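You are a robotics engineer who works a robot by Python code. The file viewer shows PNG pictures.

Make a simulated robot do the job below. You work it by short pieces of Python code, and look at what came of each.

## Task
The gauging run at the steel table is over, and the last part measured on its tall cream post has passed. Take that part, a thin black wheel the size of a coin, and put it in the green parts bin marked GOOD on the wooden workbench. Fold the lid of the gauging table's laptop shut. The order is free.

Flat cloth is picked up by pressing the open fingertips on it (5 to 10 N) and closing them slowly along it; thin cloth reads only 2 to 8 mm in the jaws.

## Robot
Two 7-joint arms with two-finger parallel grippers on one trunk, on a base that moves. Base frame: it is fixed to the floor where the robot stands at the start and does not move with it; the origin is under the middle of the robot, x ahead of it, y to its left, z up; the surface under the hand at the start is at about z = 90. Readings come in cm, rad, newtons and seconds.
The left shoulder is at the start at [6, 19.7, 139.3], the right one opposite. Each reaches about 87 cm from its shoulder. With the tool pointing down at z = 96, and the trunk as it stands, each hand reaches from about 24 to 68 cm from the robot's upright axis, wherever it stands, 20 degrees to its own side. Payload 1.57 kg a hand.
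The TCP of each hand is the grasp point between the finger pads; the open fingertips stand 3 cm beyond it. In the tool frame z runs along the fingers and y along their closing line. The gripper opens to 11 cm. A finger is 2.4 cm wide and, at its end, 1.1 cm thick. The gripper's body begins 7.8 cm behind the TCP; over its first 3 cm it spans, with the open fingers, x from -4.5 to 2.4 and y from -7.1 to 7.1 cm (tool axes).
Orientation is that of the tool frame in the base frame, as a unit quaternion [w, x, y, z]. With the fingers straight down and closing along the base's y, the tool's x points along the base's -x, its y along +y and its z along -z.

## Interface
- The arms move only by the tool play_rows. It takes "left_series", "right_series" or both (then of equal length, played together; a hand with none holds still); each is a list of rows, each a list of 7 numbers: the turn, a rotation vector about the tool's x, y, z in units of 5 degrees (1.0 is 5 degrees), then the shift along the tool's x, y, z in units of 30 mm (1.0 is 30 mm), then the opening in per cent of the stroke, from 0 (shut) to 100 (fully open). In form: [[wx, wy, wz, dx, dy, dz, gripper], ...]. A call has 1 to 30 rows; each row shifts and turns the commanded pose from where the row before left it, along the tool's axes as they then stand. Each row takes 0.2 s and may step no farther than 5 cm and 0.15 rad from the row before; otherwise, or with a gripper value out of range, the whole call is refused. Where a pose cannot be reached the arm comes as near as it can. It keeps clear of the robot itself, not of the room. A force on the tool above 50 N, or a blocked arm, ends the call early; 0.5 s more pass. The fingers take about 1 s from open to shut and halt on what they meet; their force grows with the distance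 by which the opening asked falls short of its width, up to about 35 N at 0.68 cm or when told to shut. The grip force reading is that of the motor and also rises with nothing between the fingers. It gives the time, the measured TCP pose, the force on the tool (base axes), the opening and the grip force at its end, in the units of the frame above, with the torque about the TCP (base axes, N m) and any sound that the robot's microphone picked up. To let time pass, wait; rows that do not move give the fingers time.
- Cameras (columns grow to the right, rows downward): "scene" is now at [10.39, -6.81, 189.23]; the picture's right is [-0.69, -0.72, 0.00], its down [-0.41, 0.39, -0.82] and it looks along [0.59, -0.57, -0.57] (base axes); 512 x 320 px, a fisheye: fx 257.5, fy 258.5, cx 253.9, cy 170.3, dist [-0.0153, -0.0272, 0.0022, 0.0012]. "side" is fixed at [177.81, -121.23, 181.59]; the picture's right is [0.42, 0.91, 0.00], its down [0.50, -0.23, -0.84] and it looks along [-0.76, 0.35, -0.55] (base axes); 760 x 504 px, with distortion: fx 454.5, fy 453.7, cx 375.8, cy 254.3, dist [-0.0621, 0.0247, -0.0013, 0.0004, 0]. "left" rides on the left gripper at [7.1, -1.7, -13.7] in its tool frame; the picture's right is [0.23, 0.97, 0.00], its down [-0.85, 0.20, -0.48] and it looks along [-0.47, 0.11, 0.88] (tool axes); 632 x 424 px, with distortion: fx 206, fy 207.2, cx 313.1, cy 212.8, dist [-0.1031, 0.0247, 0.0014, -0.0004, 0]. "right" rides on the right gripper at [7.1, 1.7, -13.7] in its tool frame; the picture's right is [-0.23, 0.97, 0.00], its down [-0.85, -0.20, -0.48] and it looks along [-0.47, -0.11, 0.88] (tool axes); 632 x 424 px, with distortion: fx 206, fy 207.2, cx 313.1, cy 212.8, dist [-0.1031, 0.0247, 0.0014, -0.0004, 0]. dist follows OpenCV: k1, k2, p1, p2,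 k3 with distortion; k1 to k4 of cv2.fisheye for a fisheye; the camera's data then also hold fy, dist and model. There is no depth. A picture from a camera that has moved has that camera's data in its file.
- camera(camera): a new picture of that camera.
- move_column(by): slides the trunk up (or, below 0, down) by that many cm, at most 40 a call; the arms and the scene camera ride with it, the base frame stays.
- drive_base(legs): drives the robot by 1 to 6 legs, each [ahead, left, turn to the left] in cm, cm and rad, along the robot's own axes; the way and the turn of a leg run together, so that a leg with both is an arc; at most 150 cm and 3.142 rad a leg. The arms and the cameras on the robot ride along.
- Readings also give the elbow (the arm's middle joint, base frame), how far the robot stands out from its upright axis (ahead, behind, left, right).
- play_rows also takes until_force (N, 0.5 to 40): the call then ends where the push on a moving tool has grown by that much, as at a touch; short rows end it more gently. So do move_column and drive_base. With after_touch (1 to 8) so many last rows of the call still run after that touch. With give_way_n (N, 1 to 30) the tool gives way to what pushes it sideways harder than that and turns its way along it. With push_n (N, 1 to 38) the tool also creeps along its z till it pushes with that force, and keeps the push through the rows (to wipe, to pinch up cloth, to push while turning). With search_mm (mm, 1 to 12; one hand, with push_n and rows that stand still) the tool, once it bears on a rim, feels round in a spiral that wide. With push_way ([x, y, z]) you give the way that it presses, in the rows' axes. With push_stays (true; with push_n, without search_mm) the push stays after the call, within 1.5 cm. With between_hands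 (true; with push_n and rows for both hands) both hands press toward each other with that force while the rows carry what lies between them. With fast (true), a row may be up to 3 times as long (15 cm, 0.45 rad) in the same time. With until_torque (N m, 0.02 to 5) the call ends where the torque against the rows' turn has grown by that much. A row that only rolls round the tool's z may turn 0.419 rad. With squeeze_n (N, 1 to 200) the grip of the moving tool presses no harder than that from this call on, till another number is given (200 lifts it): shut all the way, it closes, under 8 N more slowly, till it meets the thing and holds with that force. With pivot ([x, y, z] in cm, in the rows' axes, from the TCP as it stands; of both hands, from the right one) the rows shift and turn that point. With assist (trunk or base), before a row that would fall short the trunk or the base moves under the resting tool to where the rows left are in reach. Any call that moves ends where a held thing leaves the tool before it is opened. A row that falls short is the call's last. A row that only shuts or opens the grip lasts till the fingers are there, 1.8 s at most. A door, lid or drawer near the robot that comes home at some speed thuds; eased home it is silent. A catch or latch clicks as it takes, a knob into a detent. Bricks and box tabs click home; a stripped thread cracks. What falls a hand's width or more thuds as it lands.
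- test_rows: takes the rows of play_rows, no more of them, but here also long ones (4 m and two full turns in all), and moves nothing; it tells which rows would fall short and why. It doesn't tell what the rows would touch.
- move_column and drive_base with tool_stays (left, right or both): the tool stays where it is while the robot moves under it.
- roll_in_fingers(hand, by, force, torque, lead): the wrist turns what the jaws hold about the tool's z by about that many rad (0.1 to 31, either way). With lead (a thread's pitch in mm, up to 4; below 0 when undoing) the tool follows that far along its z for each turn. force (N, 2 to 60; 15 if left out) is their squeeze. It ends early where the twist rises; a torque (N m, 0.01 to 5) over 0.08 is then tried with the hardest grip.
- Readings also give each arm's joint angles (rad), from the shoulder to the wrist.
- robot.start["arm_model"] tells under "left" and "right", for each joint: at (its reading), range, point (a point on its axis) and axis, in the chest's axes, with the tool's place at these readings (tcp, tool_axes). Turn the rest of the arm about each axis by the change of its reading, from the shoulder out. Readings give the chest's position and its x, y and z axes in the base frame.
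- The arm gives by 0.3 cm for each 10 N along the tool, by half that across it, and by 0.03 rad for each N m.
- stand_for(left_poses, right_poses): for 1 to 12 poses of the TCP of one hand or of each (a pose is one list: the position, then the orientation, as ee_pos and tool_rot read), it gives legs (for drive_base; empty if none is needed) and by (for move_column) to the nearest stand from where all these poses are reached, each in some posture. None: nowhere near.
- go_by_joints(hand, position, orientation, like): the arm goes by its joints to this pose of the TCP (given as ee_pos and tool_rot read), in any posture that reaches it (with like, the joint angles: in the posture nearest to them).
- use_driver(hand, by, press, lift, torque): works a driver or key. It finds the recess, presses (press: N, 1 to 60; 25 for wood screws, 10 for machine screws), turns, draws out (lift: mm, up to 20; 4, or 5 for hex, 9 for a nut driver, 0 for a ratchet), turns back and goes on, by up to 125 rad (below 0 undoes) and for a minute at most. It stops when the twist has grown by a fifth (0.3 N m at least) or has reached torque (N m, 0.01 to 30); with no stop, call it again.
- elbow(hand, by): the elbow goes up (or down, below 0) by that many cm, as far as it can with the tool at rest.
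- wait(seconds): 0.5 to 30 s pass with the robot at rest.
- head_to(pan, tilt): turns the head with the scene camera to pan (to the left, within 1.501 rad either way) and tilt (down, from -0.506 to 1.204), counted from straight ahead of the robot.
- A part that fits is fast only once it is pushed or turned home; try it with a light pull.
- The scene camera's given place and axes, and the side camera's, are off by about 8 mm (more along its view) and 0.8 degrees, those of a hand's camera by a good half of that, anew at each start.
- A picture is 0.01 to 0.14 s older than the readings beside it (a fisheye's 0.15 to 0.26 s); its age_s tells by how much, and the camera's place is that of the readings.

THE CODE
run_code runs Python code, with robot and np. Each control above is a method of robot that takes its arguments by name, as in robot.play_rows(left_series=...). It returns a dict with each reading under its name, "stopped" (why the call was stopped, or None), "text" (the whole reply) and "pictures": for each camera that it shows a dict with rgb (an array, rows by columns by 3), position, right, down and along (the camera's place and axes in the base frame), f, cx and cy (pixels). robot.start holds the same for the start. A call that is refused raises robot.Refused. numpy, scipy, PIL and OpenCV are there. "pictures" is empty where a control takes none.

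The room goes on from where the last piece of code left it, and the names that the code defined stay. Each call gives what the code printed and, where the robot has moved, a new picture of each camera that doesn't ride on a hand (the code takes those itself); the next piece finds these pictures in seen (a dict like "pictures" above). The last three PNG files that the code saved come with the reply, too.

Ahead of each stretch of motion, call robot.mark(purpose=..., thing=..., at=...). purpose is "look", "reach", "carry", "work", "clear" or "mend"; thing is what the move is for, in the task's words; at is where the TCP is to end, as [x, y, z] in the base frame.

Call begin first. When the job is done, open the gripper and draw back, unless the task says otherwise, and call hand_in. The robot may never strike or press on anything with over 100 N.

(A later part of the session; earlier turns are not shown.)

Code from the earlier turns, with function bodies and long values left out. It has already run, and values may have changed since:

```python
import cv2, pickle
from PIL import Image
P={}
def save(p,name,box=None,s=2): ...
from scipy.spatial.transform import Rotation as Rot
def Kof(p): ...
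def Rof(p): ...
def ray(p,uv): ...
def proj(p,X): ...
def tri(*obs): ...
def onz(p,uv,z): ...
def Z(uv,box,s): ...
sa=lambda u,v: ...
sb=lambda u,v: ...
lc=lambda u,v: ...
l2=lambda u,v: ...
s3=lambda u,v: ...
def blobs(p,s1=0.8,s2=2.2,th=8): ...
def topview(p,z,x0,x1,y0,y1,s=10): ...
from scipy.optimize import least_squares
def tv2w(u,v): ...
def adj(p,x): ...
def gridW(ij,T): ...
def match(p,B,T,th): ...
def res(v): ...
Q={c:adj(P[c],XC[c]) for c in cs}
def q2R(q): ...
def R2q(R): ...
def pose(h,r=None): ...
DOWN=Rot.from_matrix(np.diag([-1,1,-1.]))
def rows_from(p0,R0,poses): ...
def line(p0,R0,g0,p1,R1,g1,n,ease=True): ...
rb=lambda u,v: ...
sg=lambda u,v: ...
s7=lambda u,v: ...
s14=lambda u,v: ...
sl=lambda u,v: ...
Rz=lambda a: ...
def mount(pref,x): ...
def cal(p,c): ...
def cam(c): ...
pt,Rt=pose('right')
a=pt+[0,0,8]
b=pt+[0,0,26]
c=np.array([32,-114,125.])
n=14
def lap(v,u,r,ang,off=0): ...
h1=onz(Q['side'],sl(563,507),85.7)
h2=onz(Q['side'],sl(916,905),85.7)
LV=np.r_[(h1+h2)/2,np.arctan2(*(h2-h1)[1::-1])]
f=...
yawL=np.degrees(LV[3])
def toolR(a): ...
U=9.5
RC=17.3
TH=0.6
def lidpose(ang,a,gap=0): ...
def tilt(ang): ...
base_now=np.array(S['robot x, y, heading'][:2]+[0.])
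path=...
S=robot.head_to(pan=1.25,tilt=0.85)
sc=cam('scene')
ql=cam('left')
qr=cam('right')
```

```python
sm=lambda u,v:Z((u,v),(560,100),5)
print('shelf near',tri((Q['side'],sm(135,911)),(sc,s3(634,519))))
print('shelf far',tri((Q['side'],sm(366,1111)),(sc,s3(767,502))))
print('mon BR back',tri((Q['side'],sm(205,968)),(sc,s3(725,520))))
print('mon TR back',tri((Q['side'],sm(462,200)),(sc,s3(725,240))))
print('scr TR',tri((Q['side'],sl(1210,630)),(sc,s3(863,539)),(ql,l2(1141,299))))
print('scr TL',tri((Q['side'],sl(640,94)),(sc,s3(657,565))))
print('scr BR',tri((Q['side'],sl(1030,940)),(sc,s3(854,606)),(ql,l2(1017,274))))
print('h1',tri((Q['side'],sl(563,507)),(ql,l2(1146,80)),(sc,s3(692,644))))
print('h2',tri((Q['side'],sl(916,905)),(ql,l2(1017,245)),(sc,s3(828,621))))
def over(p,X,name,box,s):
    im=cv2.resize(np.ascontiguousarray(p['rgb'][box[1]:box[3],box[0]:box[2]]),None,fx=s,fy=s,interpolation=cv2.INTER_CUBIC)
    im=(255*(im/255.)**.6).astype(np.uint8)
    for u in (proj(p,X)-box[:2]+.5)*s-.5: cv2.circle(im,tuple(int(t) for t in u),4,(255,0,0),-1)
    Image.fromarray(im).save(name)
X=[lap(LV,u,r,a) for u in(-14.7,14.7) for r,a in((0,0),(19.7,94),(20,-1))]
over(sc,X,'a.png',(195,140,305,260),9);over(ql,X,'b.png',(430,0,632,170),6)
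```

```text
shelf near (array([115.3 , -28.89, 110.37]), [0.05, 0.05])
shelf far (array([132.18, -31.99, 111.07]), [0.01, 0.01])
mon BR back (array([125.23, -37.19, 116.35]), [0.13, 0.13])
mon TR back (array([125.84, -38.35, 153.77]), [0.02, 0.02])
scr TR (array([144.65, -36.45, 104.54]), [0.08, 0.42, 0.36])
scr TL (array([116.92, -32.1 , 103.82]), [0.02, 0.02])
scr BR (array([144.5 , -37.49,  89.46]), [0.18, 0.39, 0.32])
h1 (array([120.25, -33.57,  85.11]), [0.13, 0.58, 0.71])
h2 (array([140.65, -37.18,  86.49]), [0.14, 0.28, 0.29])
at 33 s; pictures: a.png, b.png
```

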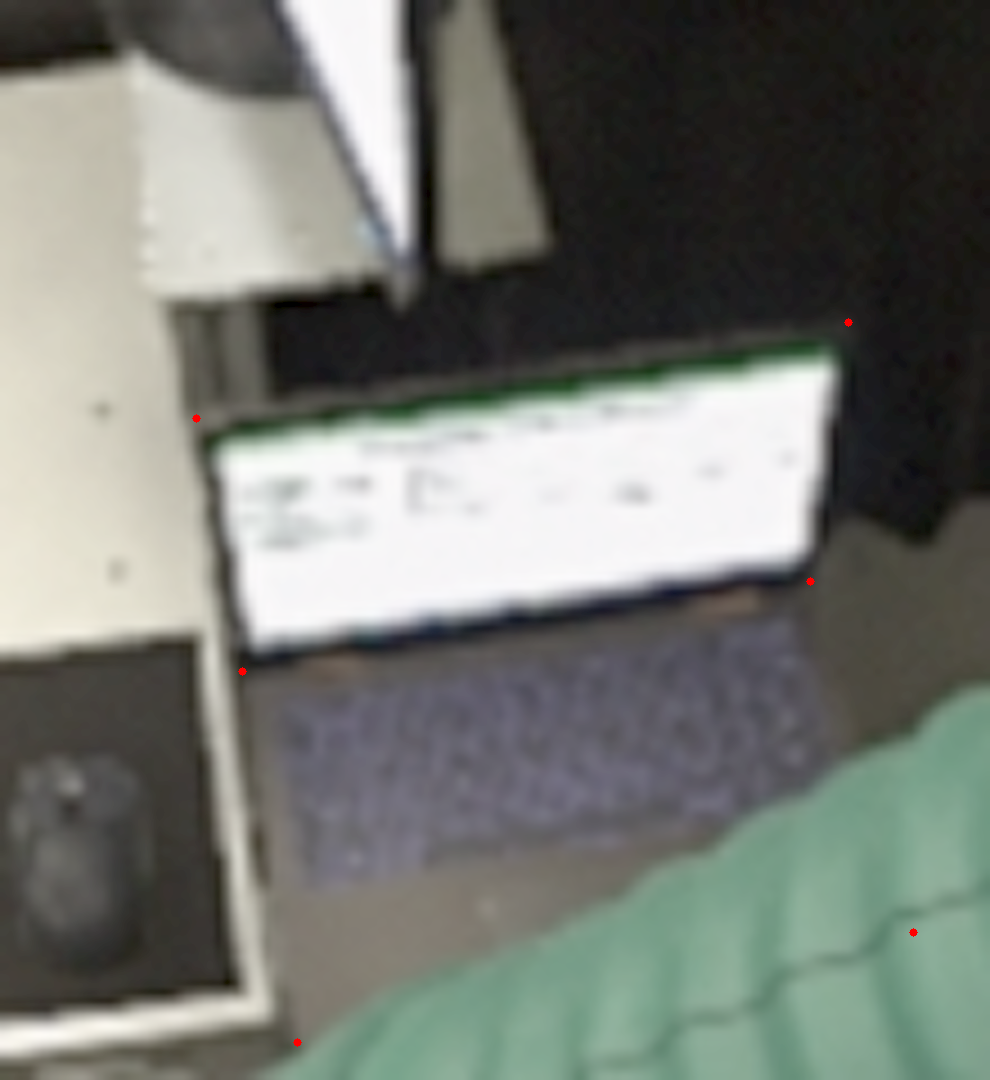

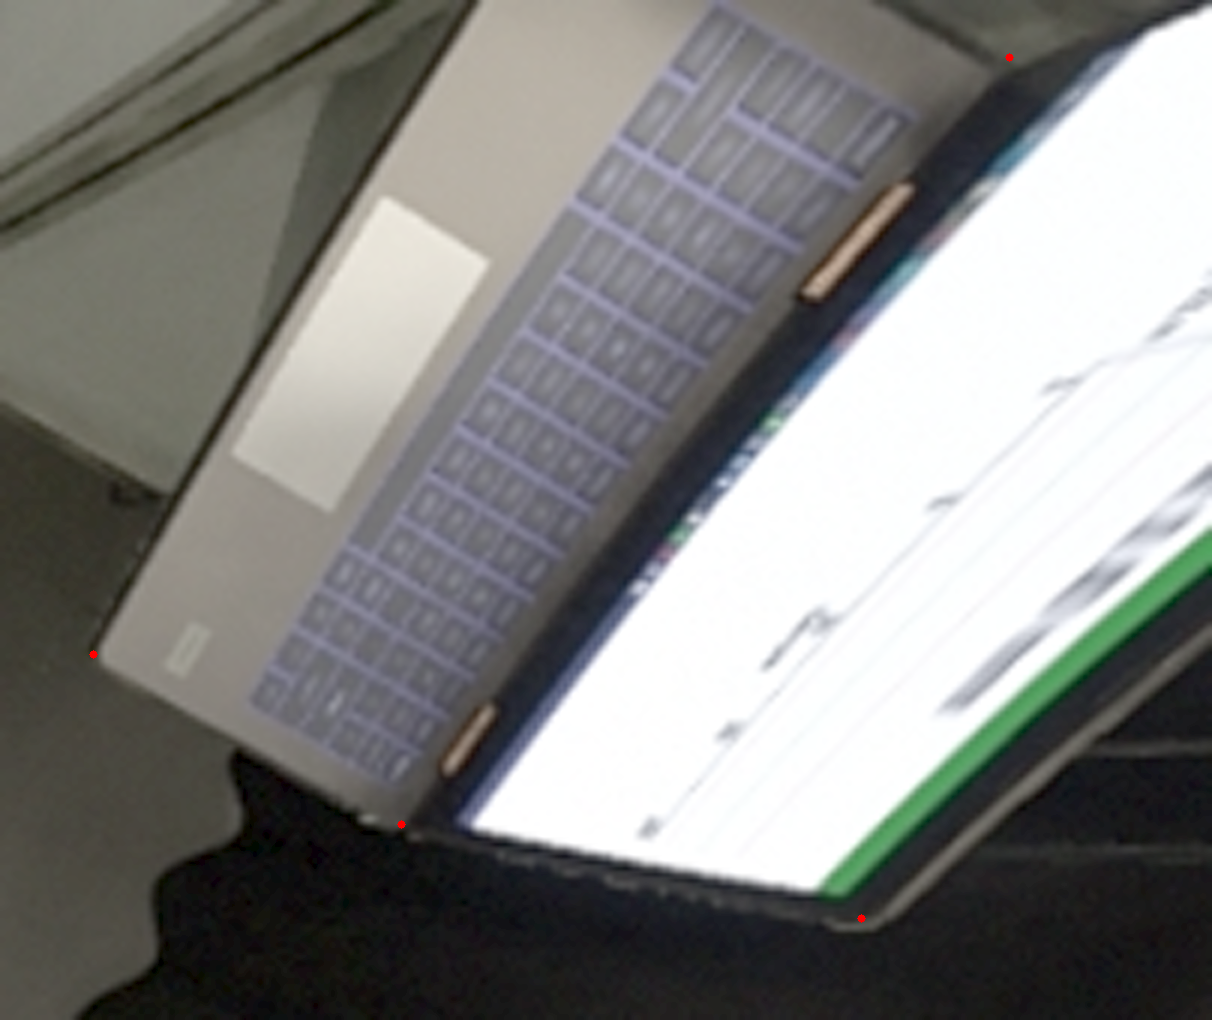

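```python
pH,RH=lidpose(94,20,3)
robot.mark(purpose='reach',thing="lid of the gauging table's laptop",at=list(pH))
pl,Rl=pose('left')
cp=np.array([pl,[155,-65,128],[141.5,-30,123],pH+[0,0,0]])
cp=[pl,np.array([155,-68,128.]),np.array([141,-33,117.]),pH+[0,0.3,10],pH]
from scipy.special import comb
ts=np.linspace(0,1,400);Bz=sum(comb(4,i)*((1-ts)**(4-i)*ts**i)[:,None]*cp[i] for i in range(5))
L=np.r_[0,np.cumsum(np.linalg.norm(np.diff(Bz,axis=0),axis=1))]
st=np.array([1.5,3,4]+[4.6]*12+[4,3.3,2.6,2,1.5,.8]);s=np.cumsum(st)/st.sum()*L[-1];print(L[-1],st.sum())
w=(Rl.inv()*RH).as_rotvec();path=[]
for d in s:
    t=min(1,d/(L[-1]-10))
    path.append((np.array([np.interp(d,L,Bz[:,k]) for k in range(3)]),Rl*Rot.from_rotvec(w*t),100*(1-min(1,t*1.3))))
print(np.array([p[0] for p in path[-10:]]))
rows=rows_from(pl,Rl,path);t=robot.test_rows(left_series=rows)['text'];print(t)
ok='every row' in t and all(p[0][2]>111.3 for p in path if p[0][1]<-33.6)
print(ok)
if ok:
    S=robot.play_rows(left_series=rows);print(S['text'])
    ql=cam('left');over(ql,X,'a.png',(0,0,632,424),2)
```

```text
72.87165515085546 77.89999999999998
[[146.78 -48.87 121.21]
 [145.47 -45.01 119.81]
 [144.15 -41.22 118.27]
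 [142.84 -37.54 116.46]
 [141.77 -34.58 114.45]
 [141.05 -32.63 112.19]
 [140.73 -31.79 109.94]
 [140.65 -31.59 108.09]
 [140.63 -31.58 106.68]
 [140.63 -31.59 105.94]]
every row is in reach
True
t: 37.9
left_ee_pos: [140.69, -31.62, 105.76]
left_tool_rot: [0.129, -0.652, 0.739, 0.112]
left_contact_force: [0.5, 0.1, -0.4]
left_ft_torque: [-0.01, 0.02, 0.02]
left_width: 0.03
left_grip_force: 27.6
left_joint angles: [0.745, 1.07, -0.319, 1.475, 0.293, 0.333, 0.321]
left_elbow: [131.38, -60.38, 151.33]
right_ee_pos: [143.01, -121.81, 124.68]
right_tool_rot: [0.0, 0.007, 1.0, -0.003]
right_contact_force: [1.1, -0.8, -0.2]
right_ft_torque: [0.0, 0.01, 0.02]
right_width: 10.98
right_grip_force: 0.0
right_joint angles: [0.321, 0.162, 0.276, 2.243, -0.07, 0.74, 0.016]
right_elbow: [119.22, -121.65, 169.36]
left joints allow a turn about the tool's z of: [4.363, -3.316]
trunk travel left (down, up): [-88.9, 10.1]
robot x, y, heading: [104.76, -100.36, -0.001]
stands out: [42.7, 30.7, 70.9, 28.7]
chest position: [105.2, -99.97, 139.24]
chest axes: [[1.0, -0.0012, -0.0018], [0.0011, 1.0, -0.0016], [0.0018, 0.0016, 1.0]]
head pan, tilt: [1.251, 0.852]
at 38 s; pictures: scene, side, a.png
```

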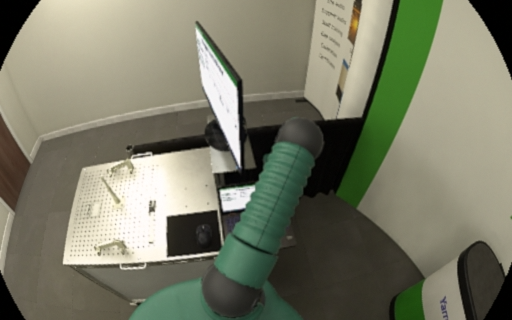

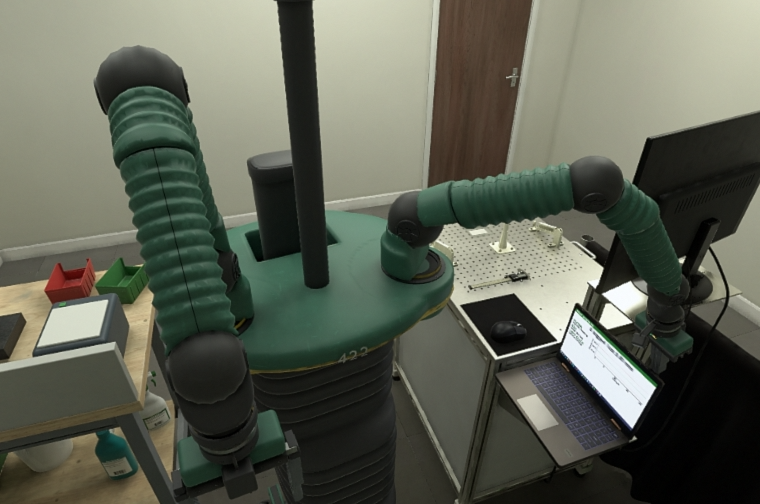

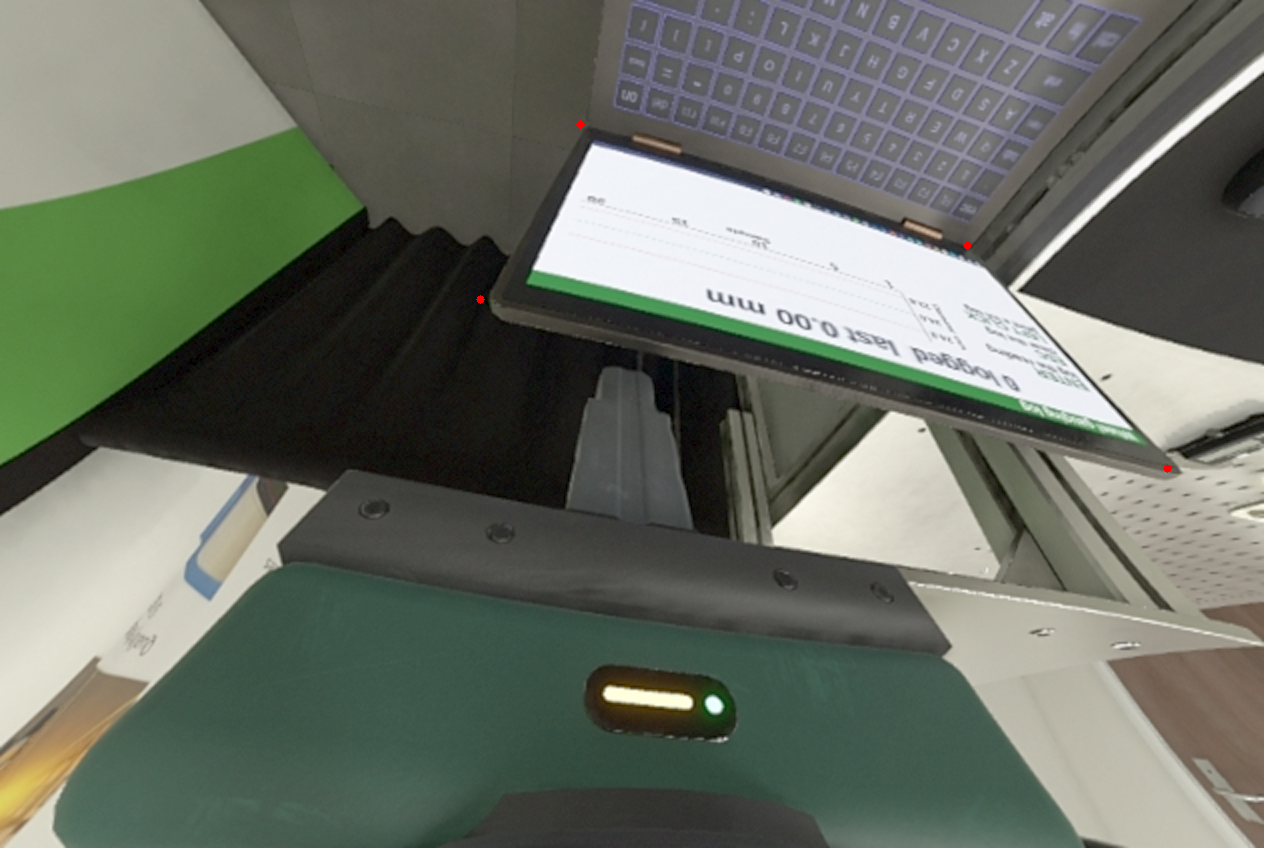

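```python
robot.mark(purpose='work',thing="lid of the gauging table's laptop",at=list(lidpose(0,10)[0]))
pl,Rl=pose('left')
path=[(*lidpose(94,20,g),0) for g in (2.2,1.5,0.8,0)]+[(*lidpose(g,tilt(g)),0) for g in np.arange(90,49,-4)]
S=robot.play_rows(left_series=rows_from(pl,Rl,path))
print(S['text'][:330],S['stopped'])
X=[lap(LV,u,r,a) for u in(-14.7,14.7) for r,a in((0,0),(19.7,50),(20,-1))]
ql=cam('left');over(ql,X,'a.png',(0,0,632,424),2)
over(cam('side'),X,'b.png',(470,280,690,490),5)
```

```text
t: 41.4
left_ee_pos: [138.53, -46.62, 102.72]
left_tool_rot: [0.099, -0.654, 0.744, 0.089]
left_contact_force: [-0.1, 0.2, 0.6]
left_ft_torque: [-0.01, 0.04, 0.01]
left_width: 0.03
left_grip_force: 27.5
left_joint angles: [0.583, 0.942, -0.246, 1.963, 0.349, 0.052, 0.387]
left_elbow: [133.19, -65.19, 154.72]
right_ee_pos: [142.9 None
at 41 s; pictures: scene, side, a.png, b.png
```

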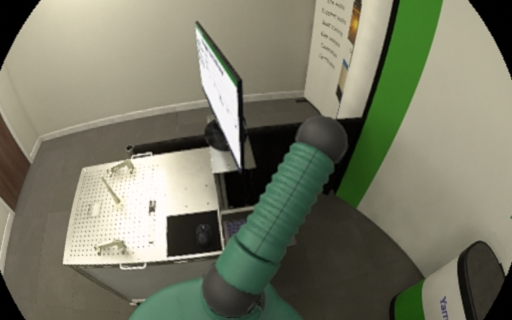

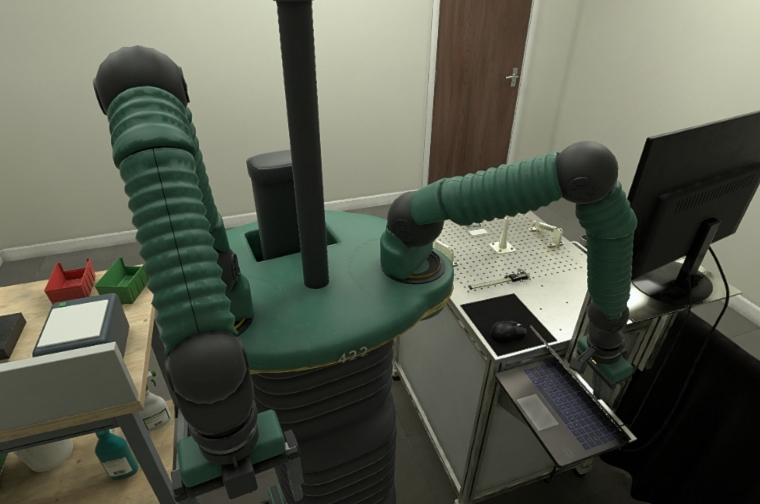

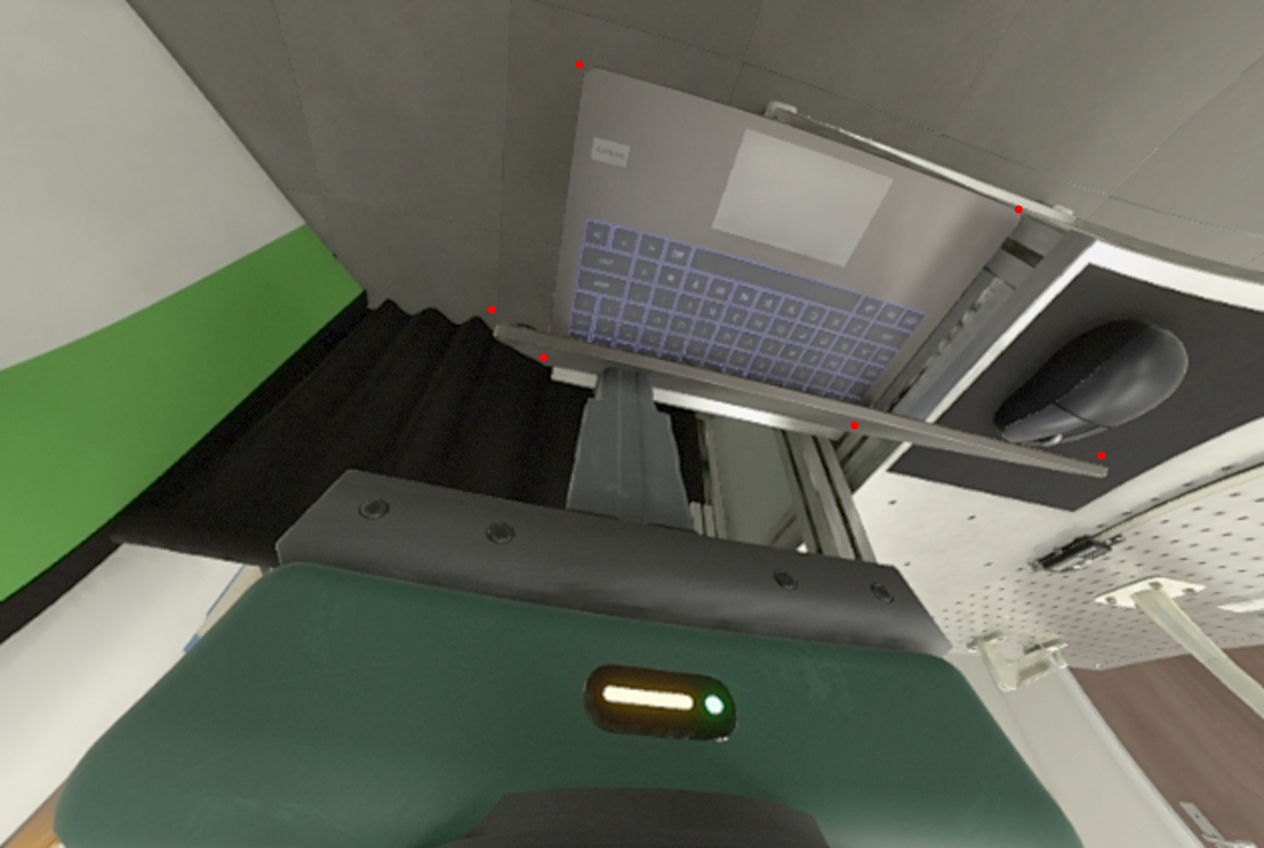

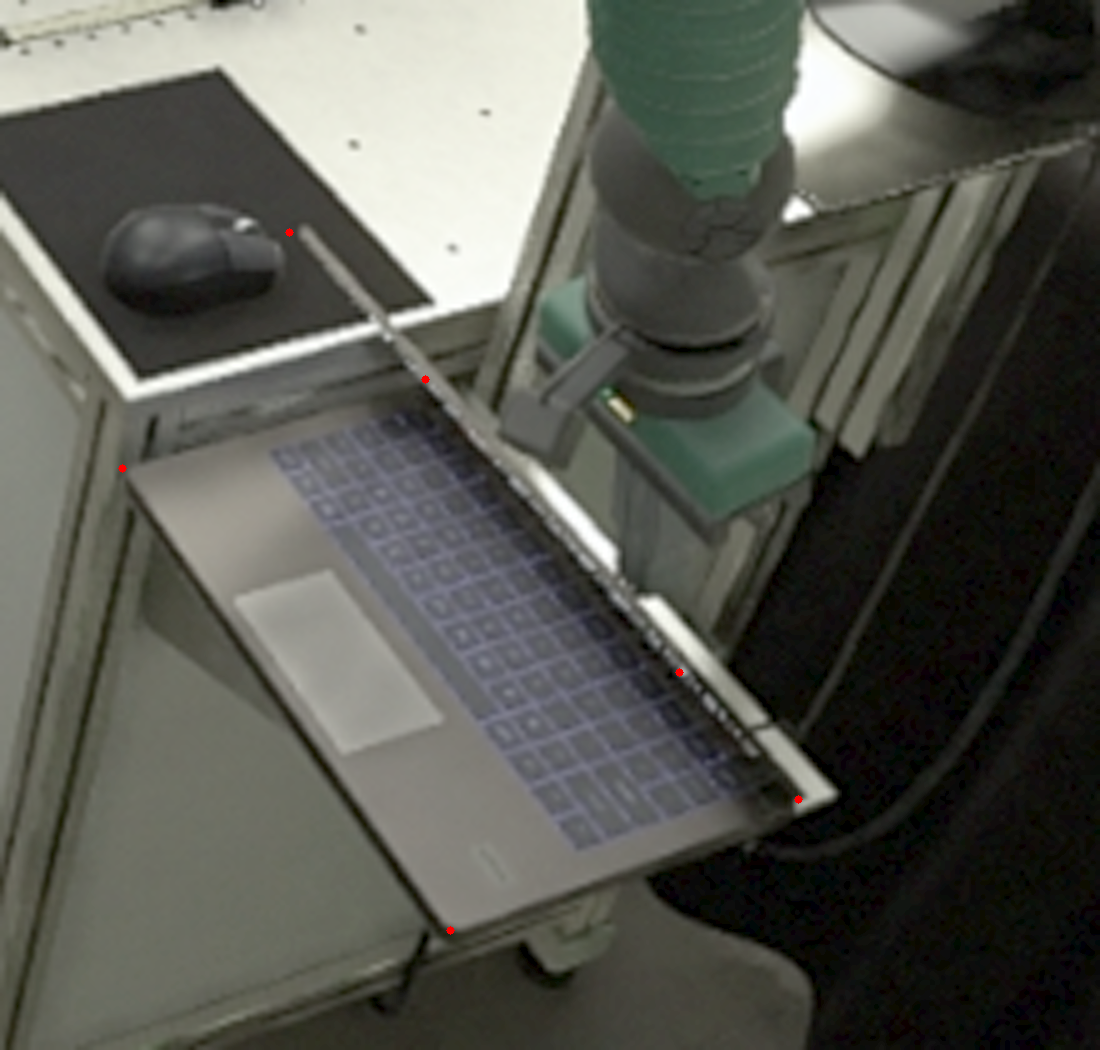

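```python
pl,Rl=pose('left')
path=[(*lidpose(g,tilt(g)),0) for g in np.arange(46,5,-4)]
rows=rows_from(pl,Rl,path)
S=robot.play_rows(left_series=rows)
print(S['text'][:300],S['stopped'])
if not S['stopped'] and np.linalg.norm(S['left_contact_force'])<5:
    pl,Rl=pose('left')
    path=[(*lidpose(g,10),0) for g in np.arange(5,-7,-1)]
    S=robot.play_rows(left_series=rows_from(pl,Rl,path),until_force=4)
    print(S['text'],S['stopped'])
X=[lap(LV,u,r,a) for u in(-14.7,14.7) for r,a in((0,0),(20,-1))]
ql=cam('left');over(ql,X,'a.png',(0,0,632,424),2)
over(cam('side'),X,'b.png',(470,280,690,490),5)
```

```text
t: 43.9
left_ee_pos: [137.9, -52.76, 91.12]
left_tool_rot: [0.072, -0.658, 0.747, 0.061]
left_contact_force: [-0.5, 0.0, -0.7]
left_ft_torque: [0.0, 0.01, -0.04]
left_width: 0.03
left_grip_force: 27.2
left_joint angles: [0.632, 1.244, -0.093, 1.874, 0.37, -0.122, 0.421]
left_elbow: [135.32, -62.12,  None
t: 46.2
left_ee_pos: [138.0, -52.85, 89.14]
left_tool_rot: [0.064, -0.656, 0.75, 0.058]
left_contact_force: [-0.2, -0.1, -0.5]
left_ft_torque: [0.02, 0.0, 0.0]
left_width: 0.03
left_grip_force: 27.0
left_joint angles: [0.642, 1.304, -0.086, 1.817, 0.363, -0.112, 0.414]
left_elbow: [135.49, -61.86, 144.14]
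right_ee_pos: [143.05, -121.78, 124.68]
right_tool_rot: [0.0, 0.007, 1.0, -0.003]
right_contact_force: [0.0, -0.2, 0.0]
right_ft_torque: [-0.01, 0.03, -0.01]
right_width: 10.98
right_grip_force: 0.2
right_joint angles: [0.319, 0.162, 0.278, 2.241, -0.07, 0.742, 0.019]
right_elbow: [119.22, -121.65, 169.36]
left joints allow a turn about the tool's z of: [5.76, -4.538]
trunk travel left (down, up): [-88.9, 10.1]
robot x, y, heading: [104.75, -100.36, -0.001]
stands out: [42.7, 30.7, 50.5, 28.6]
chest position: [105.24, -100.02, 139.23]
chest axes: [[1.0, -0.0011, -0.0021], [0.0011, 1.0, -0.0012], [0.0021, 0.0012, 1.0]]
head pan, tilt: [1.251, 0.852]
heard: thud
stopped in row 9 (left hand): the force on the tool changed by as much as was asked; the commanded pose now lies on the row's line, as far along as the tool got stopped in row 9 (left hand): the force on the tool changed by as much as was asked; the commanded pose now lies on the row's line, as far along as the tool got
at 46 s; pictures: scene, side, a.png, b.png
```

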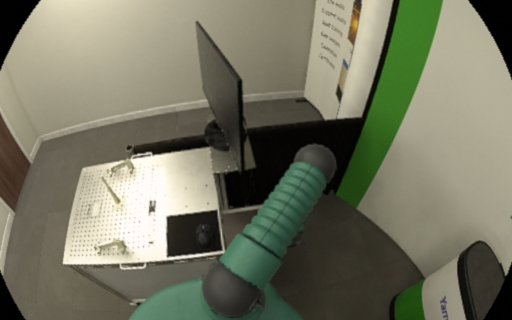

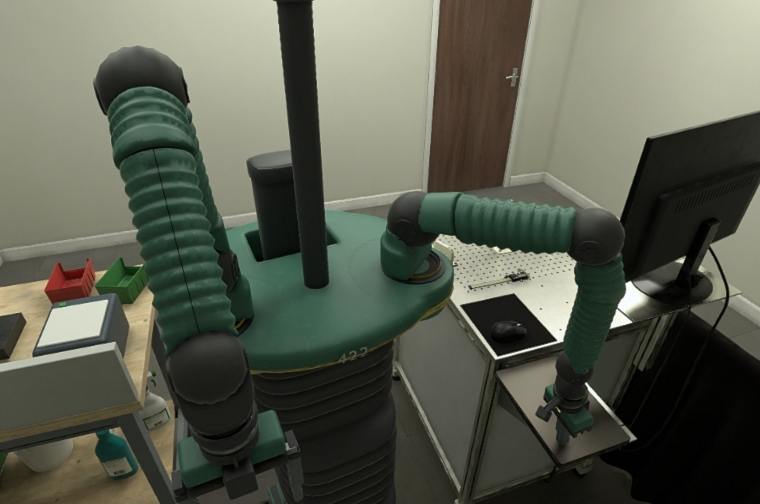

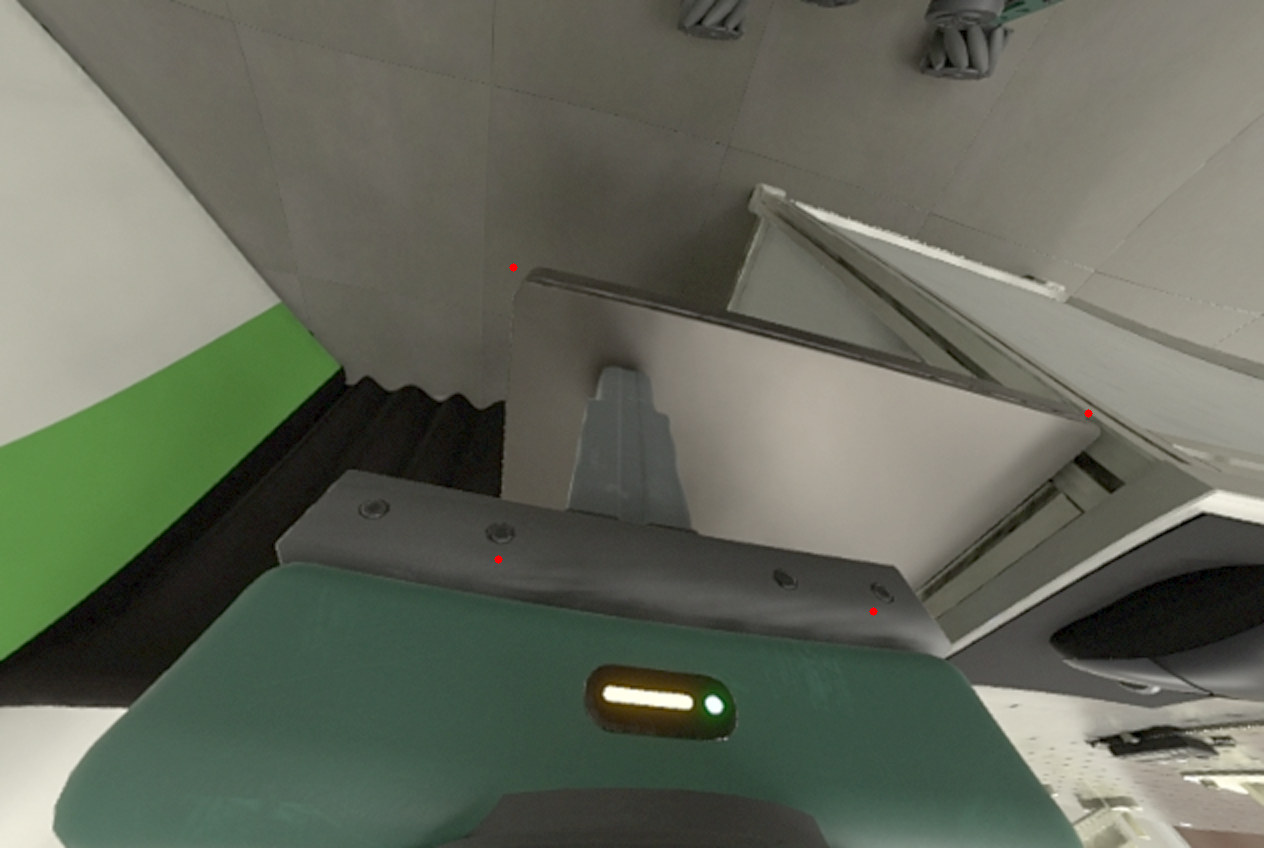

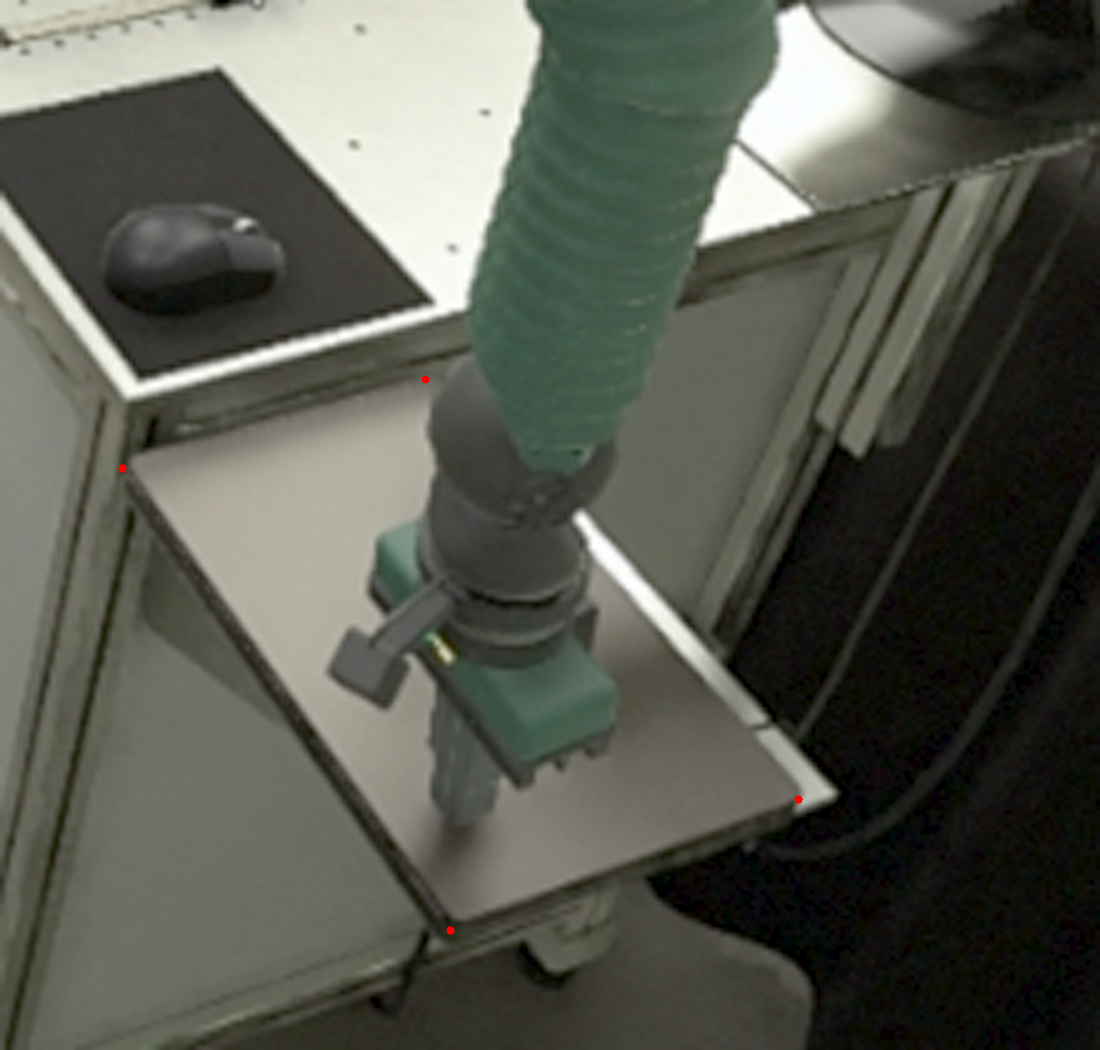

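```python
pl,Rl=pose('left');tg=np.array([141,-62,110.])
robot.mark(purpose='clear',thing="lid of the gauging table's laptop",at=list(tg))
path=[(pl+[0,0,1.2],Rl,0)]+line(pl+[0,0,1.2],Rl,0,tg,Rl,100,8)
S=robot.play_rows(left_series=rows_from(pl,Rl,path));print(S['text'])
sd=cam('side');over(sd,X,'b.png',(470,280,690,490),5)
save(cam('left'),'a.png')
a=np.hstack([P['side']['rgb'][230:380,0:170],sd['rgb'][230:380,0:170]]);save(a,'c.png',s=4)
```

```text
t: 49.0
left_ee_pos: [140.91, -62.35, 110.16]
left_tool_rot: [0.065, -0.656, 0.749, 0.059]
left_contact_force: [-0.1, 0.2, -0.9]
left_ft_torque: [0.01, -0.03, -0.01]
left_width: 10.99
left_grip_force: 0.1
left_joint angles: [0.068, 0.649, -0.415, 2.258, 0.471, 0.209, 0.585]
left_elbow: [132.28, -77.52, 161.75]
right_ee_pos: [143.01, -121.89, 124.62]
right_tool_rot: [0.0, 0.007, 1.0, -0.002]
right_contact_force: [0.1, -0.3, -0.8]
right_ft_torque: [0.02, -0.05, 0.02]
right_width: 10.98
right_grip_force: 0.2
right_joint angles: [0.319, 0.162, 0.278, 2.243, -0.07, 0.74, 0.019]
right_elbow: [119.22, -121.65, 169.36]
left joints allow a turn about the tool's z of: [5.061, -3.142]
trunk travel left (down, up): [-88.9, 10.1]
robot x, y, heading: [104.76, -100.36, -0.001]
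stands out: [43.2, 30.6, 41.2, 28.8]
chest position: [105.13, -100.24, 139.32]
chest axes: [[1.0, -0.0012, -0.0018], [0.0012, 1.0, -0.0002], [0.0018, 0.0002, 1.0]]
head pan, tilt: [1.251, 0.852]
at 49 s; pictures: scene, side, b.png, a.png, c.png
```

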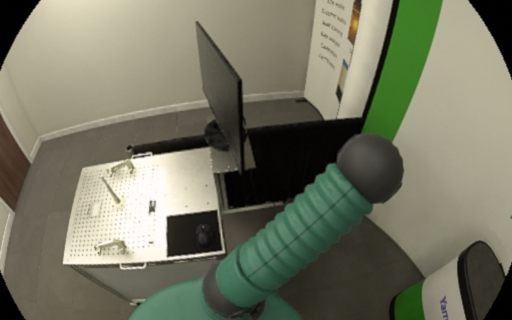

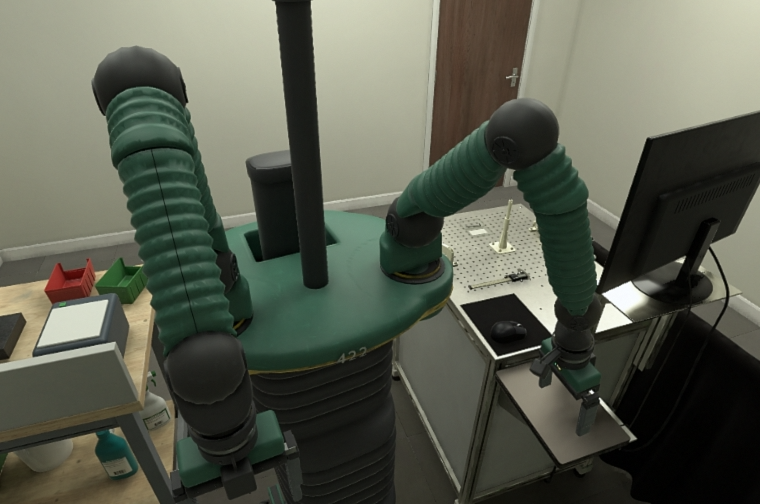

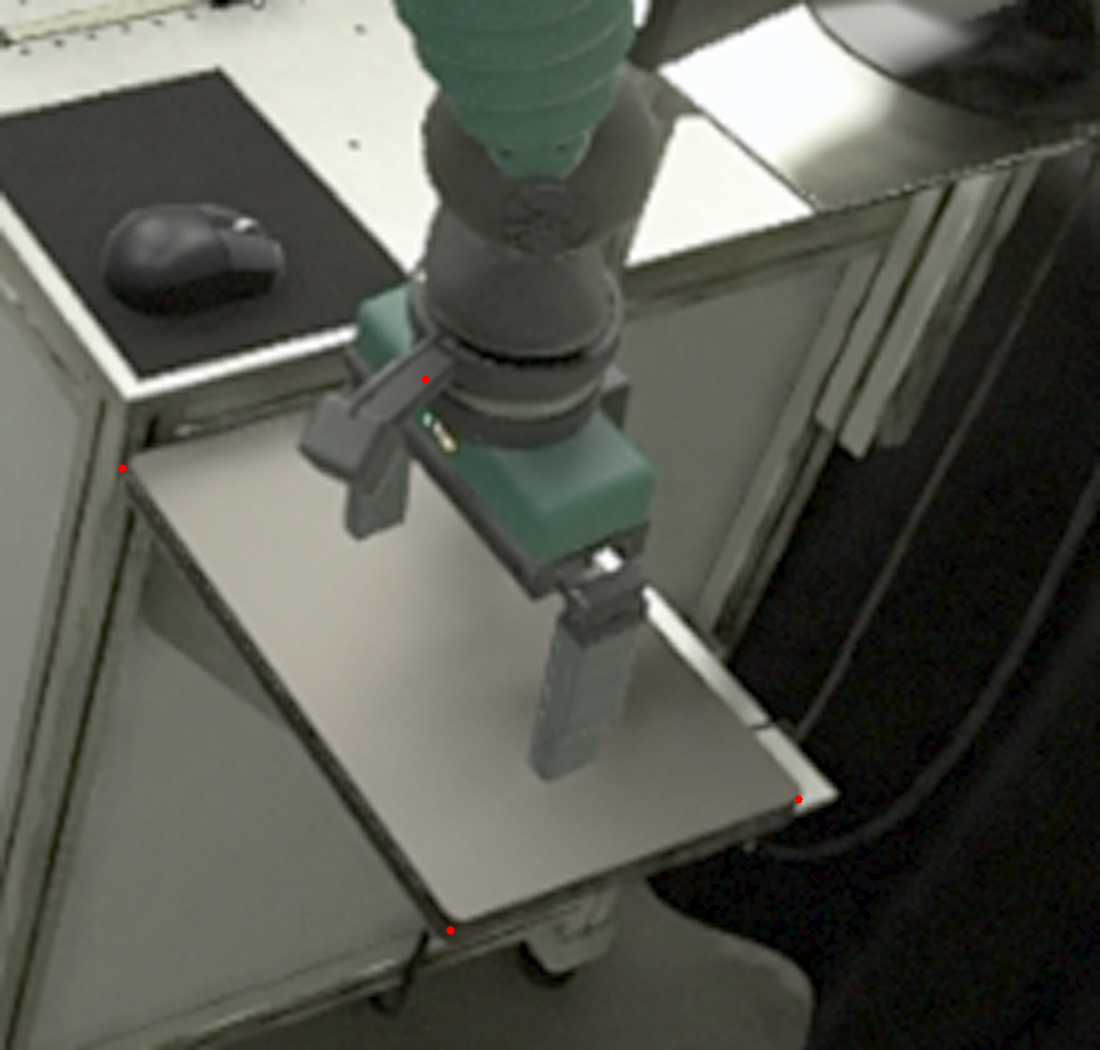

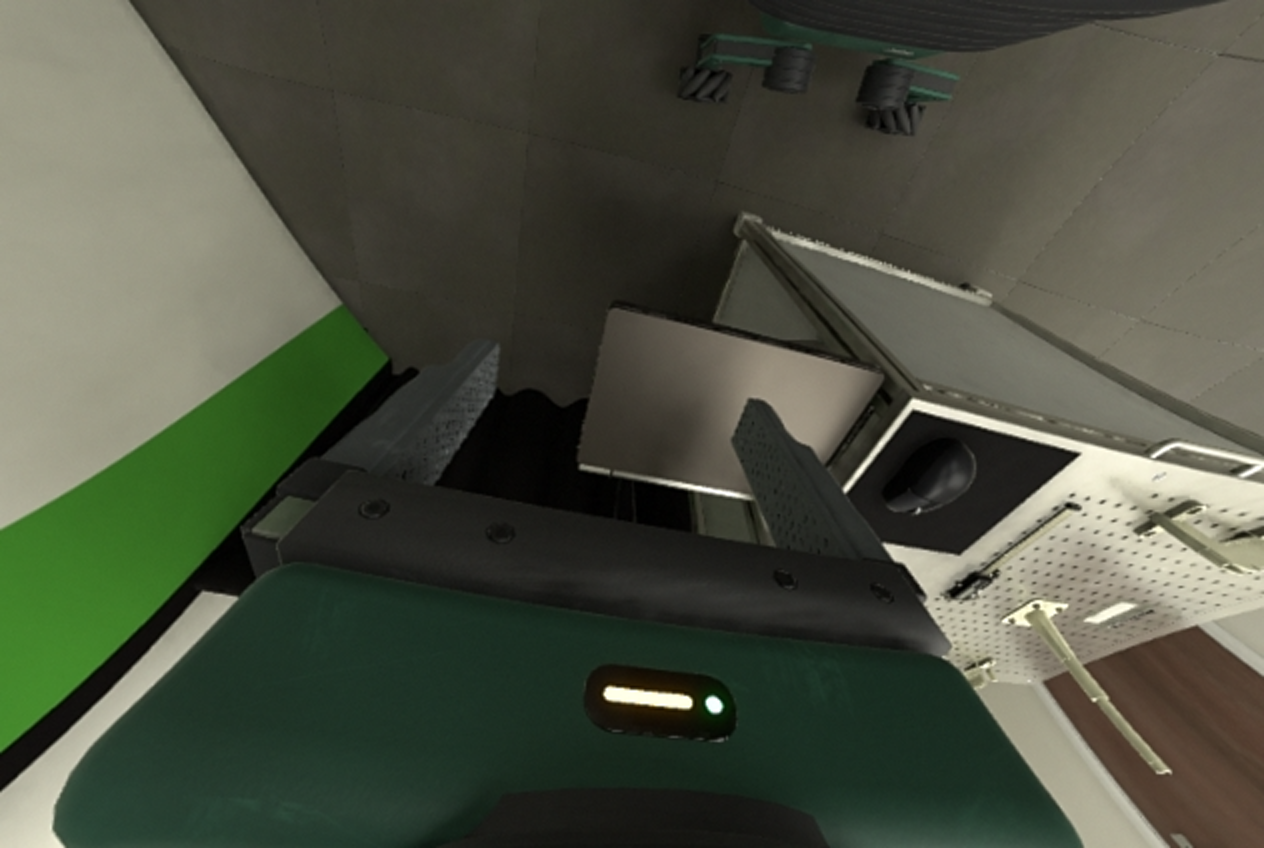

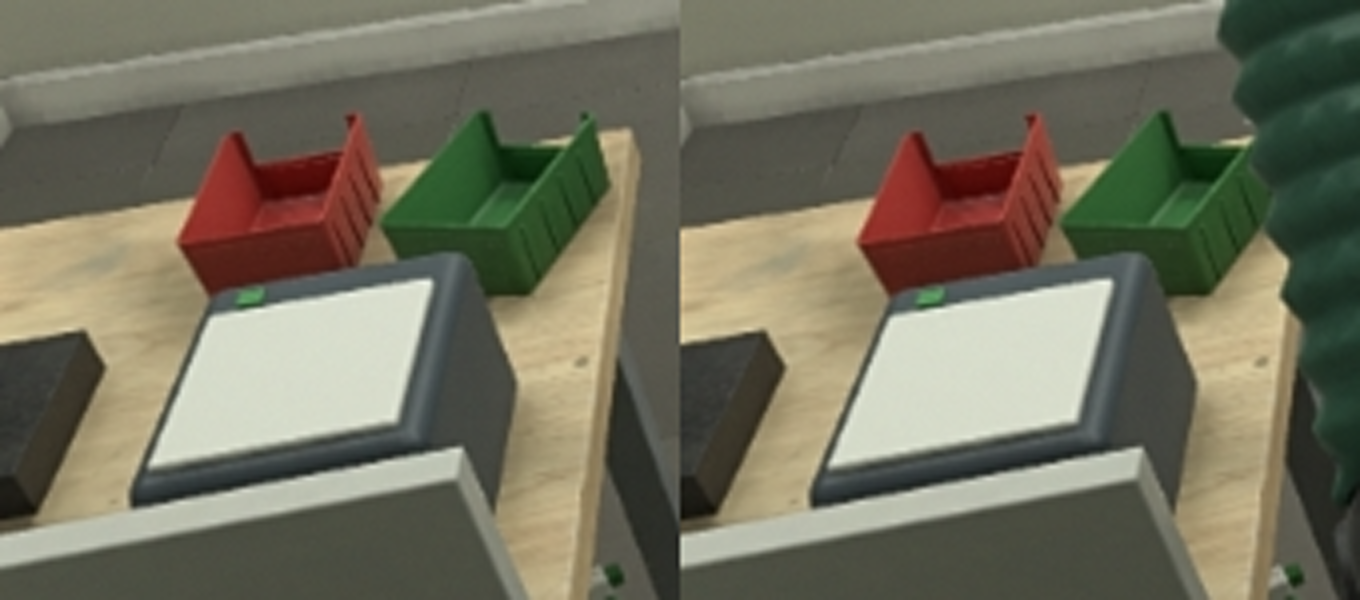

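Request:
hand_in()

```text
Handed in.
```

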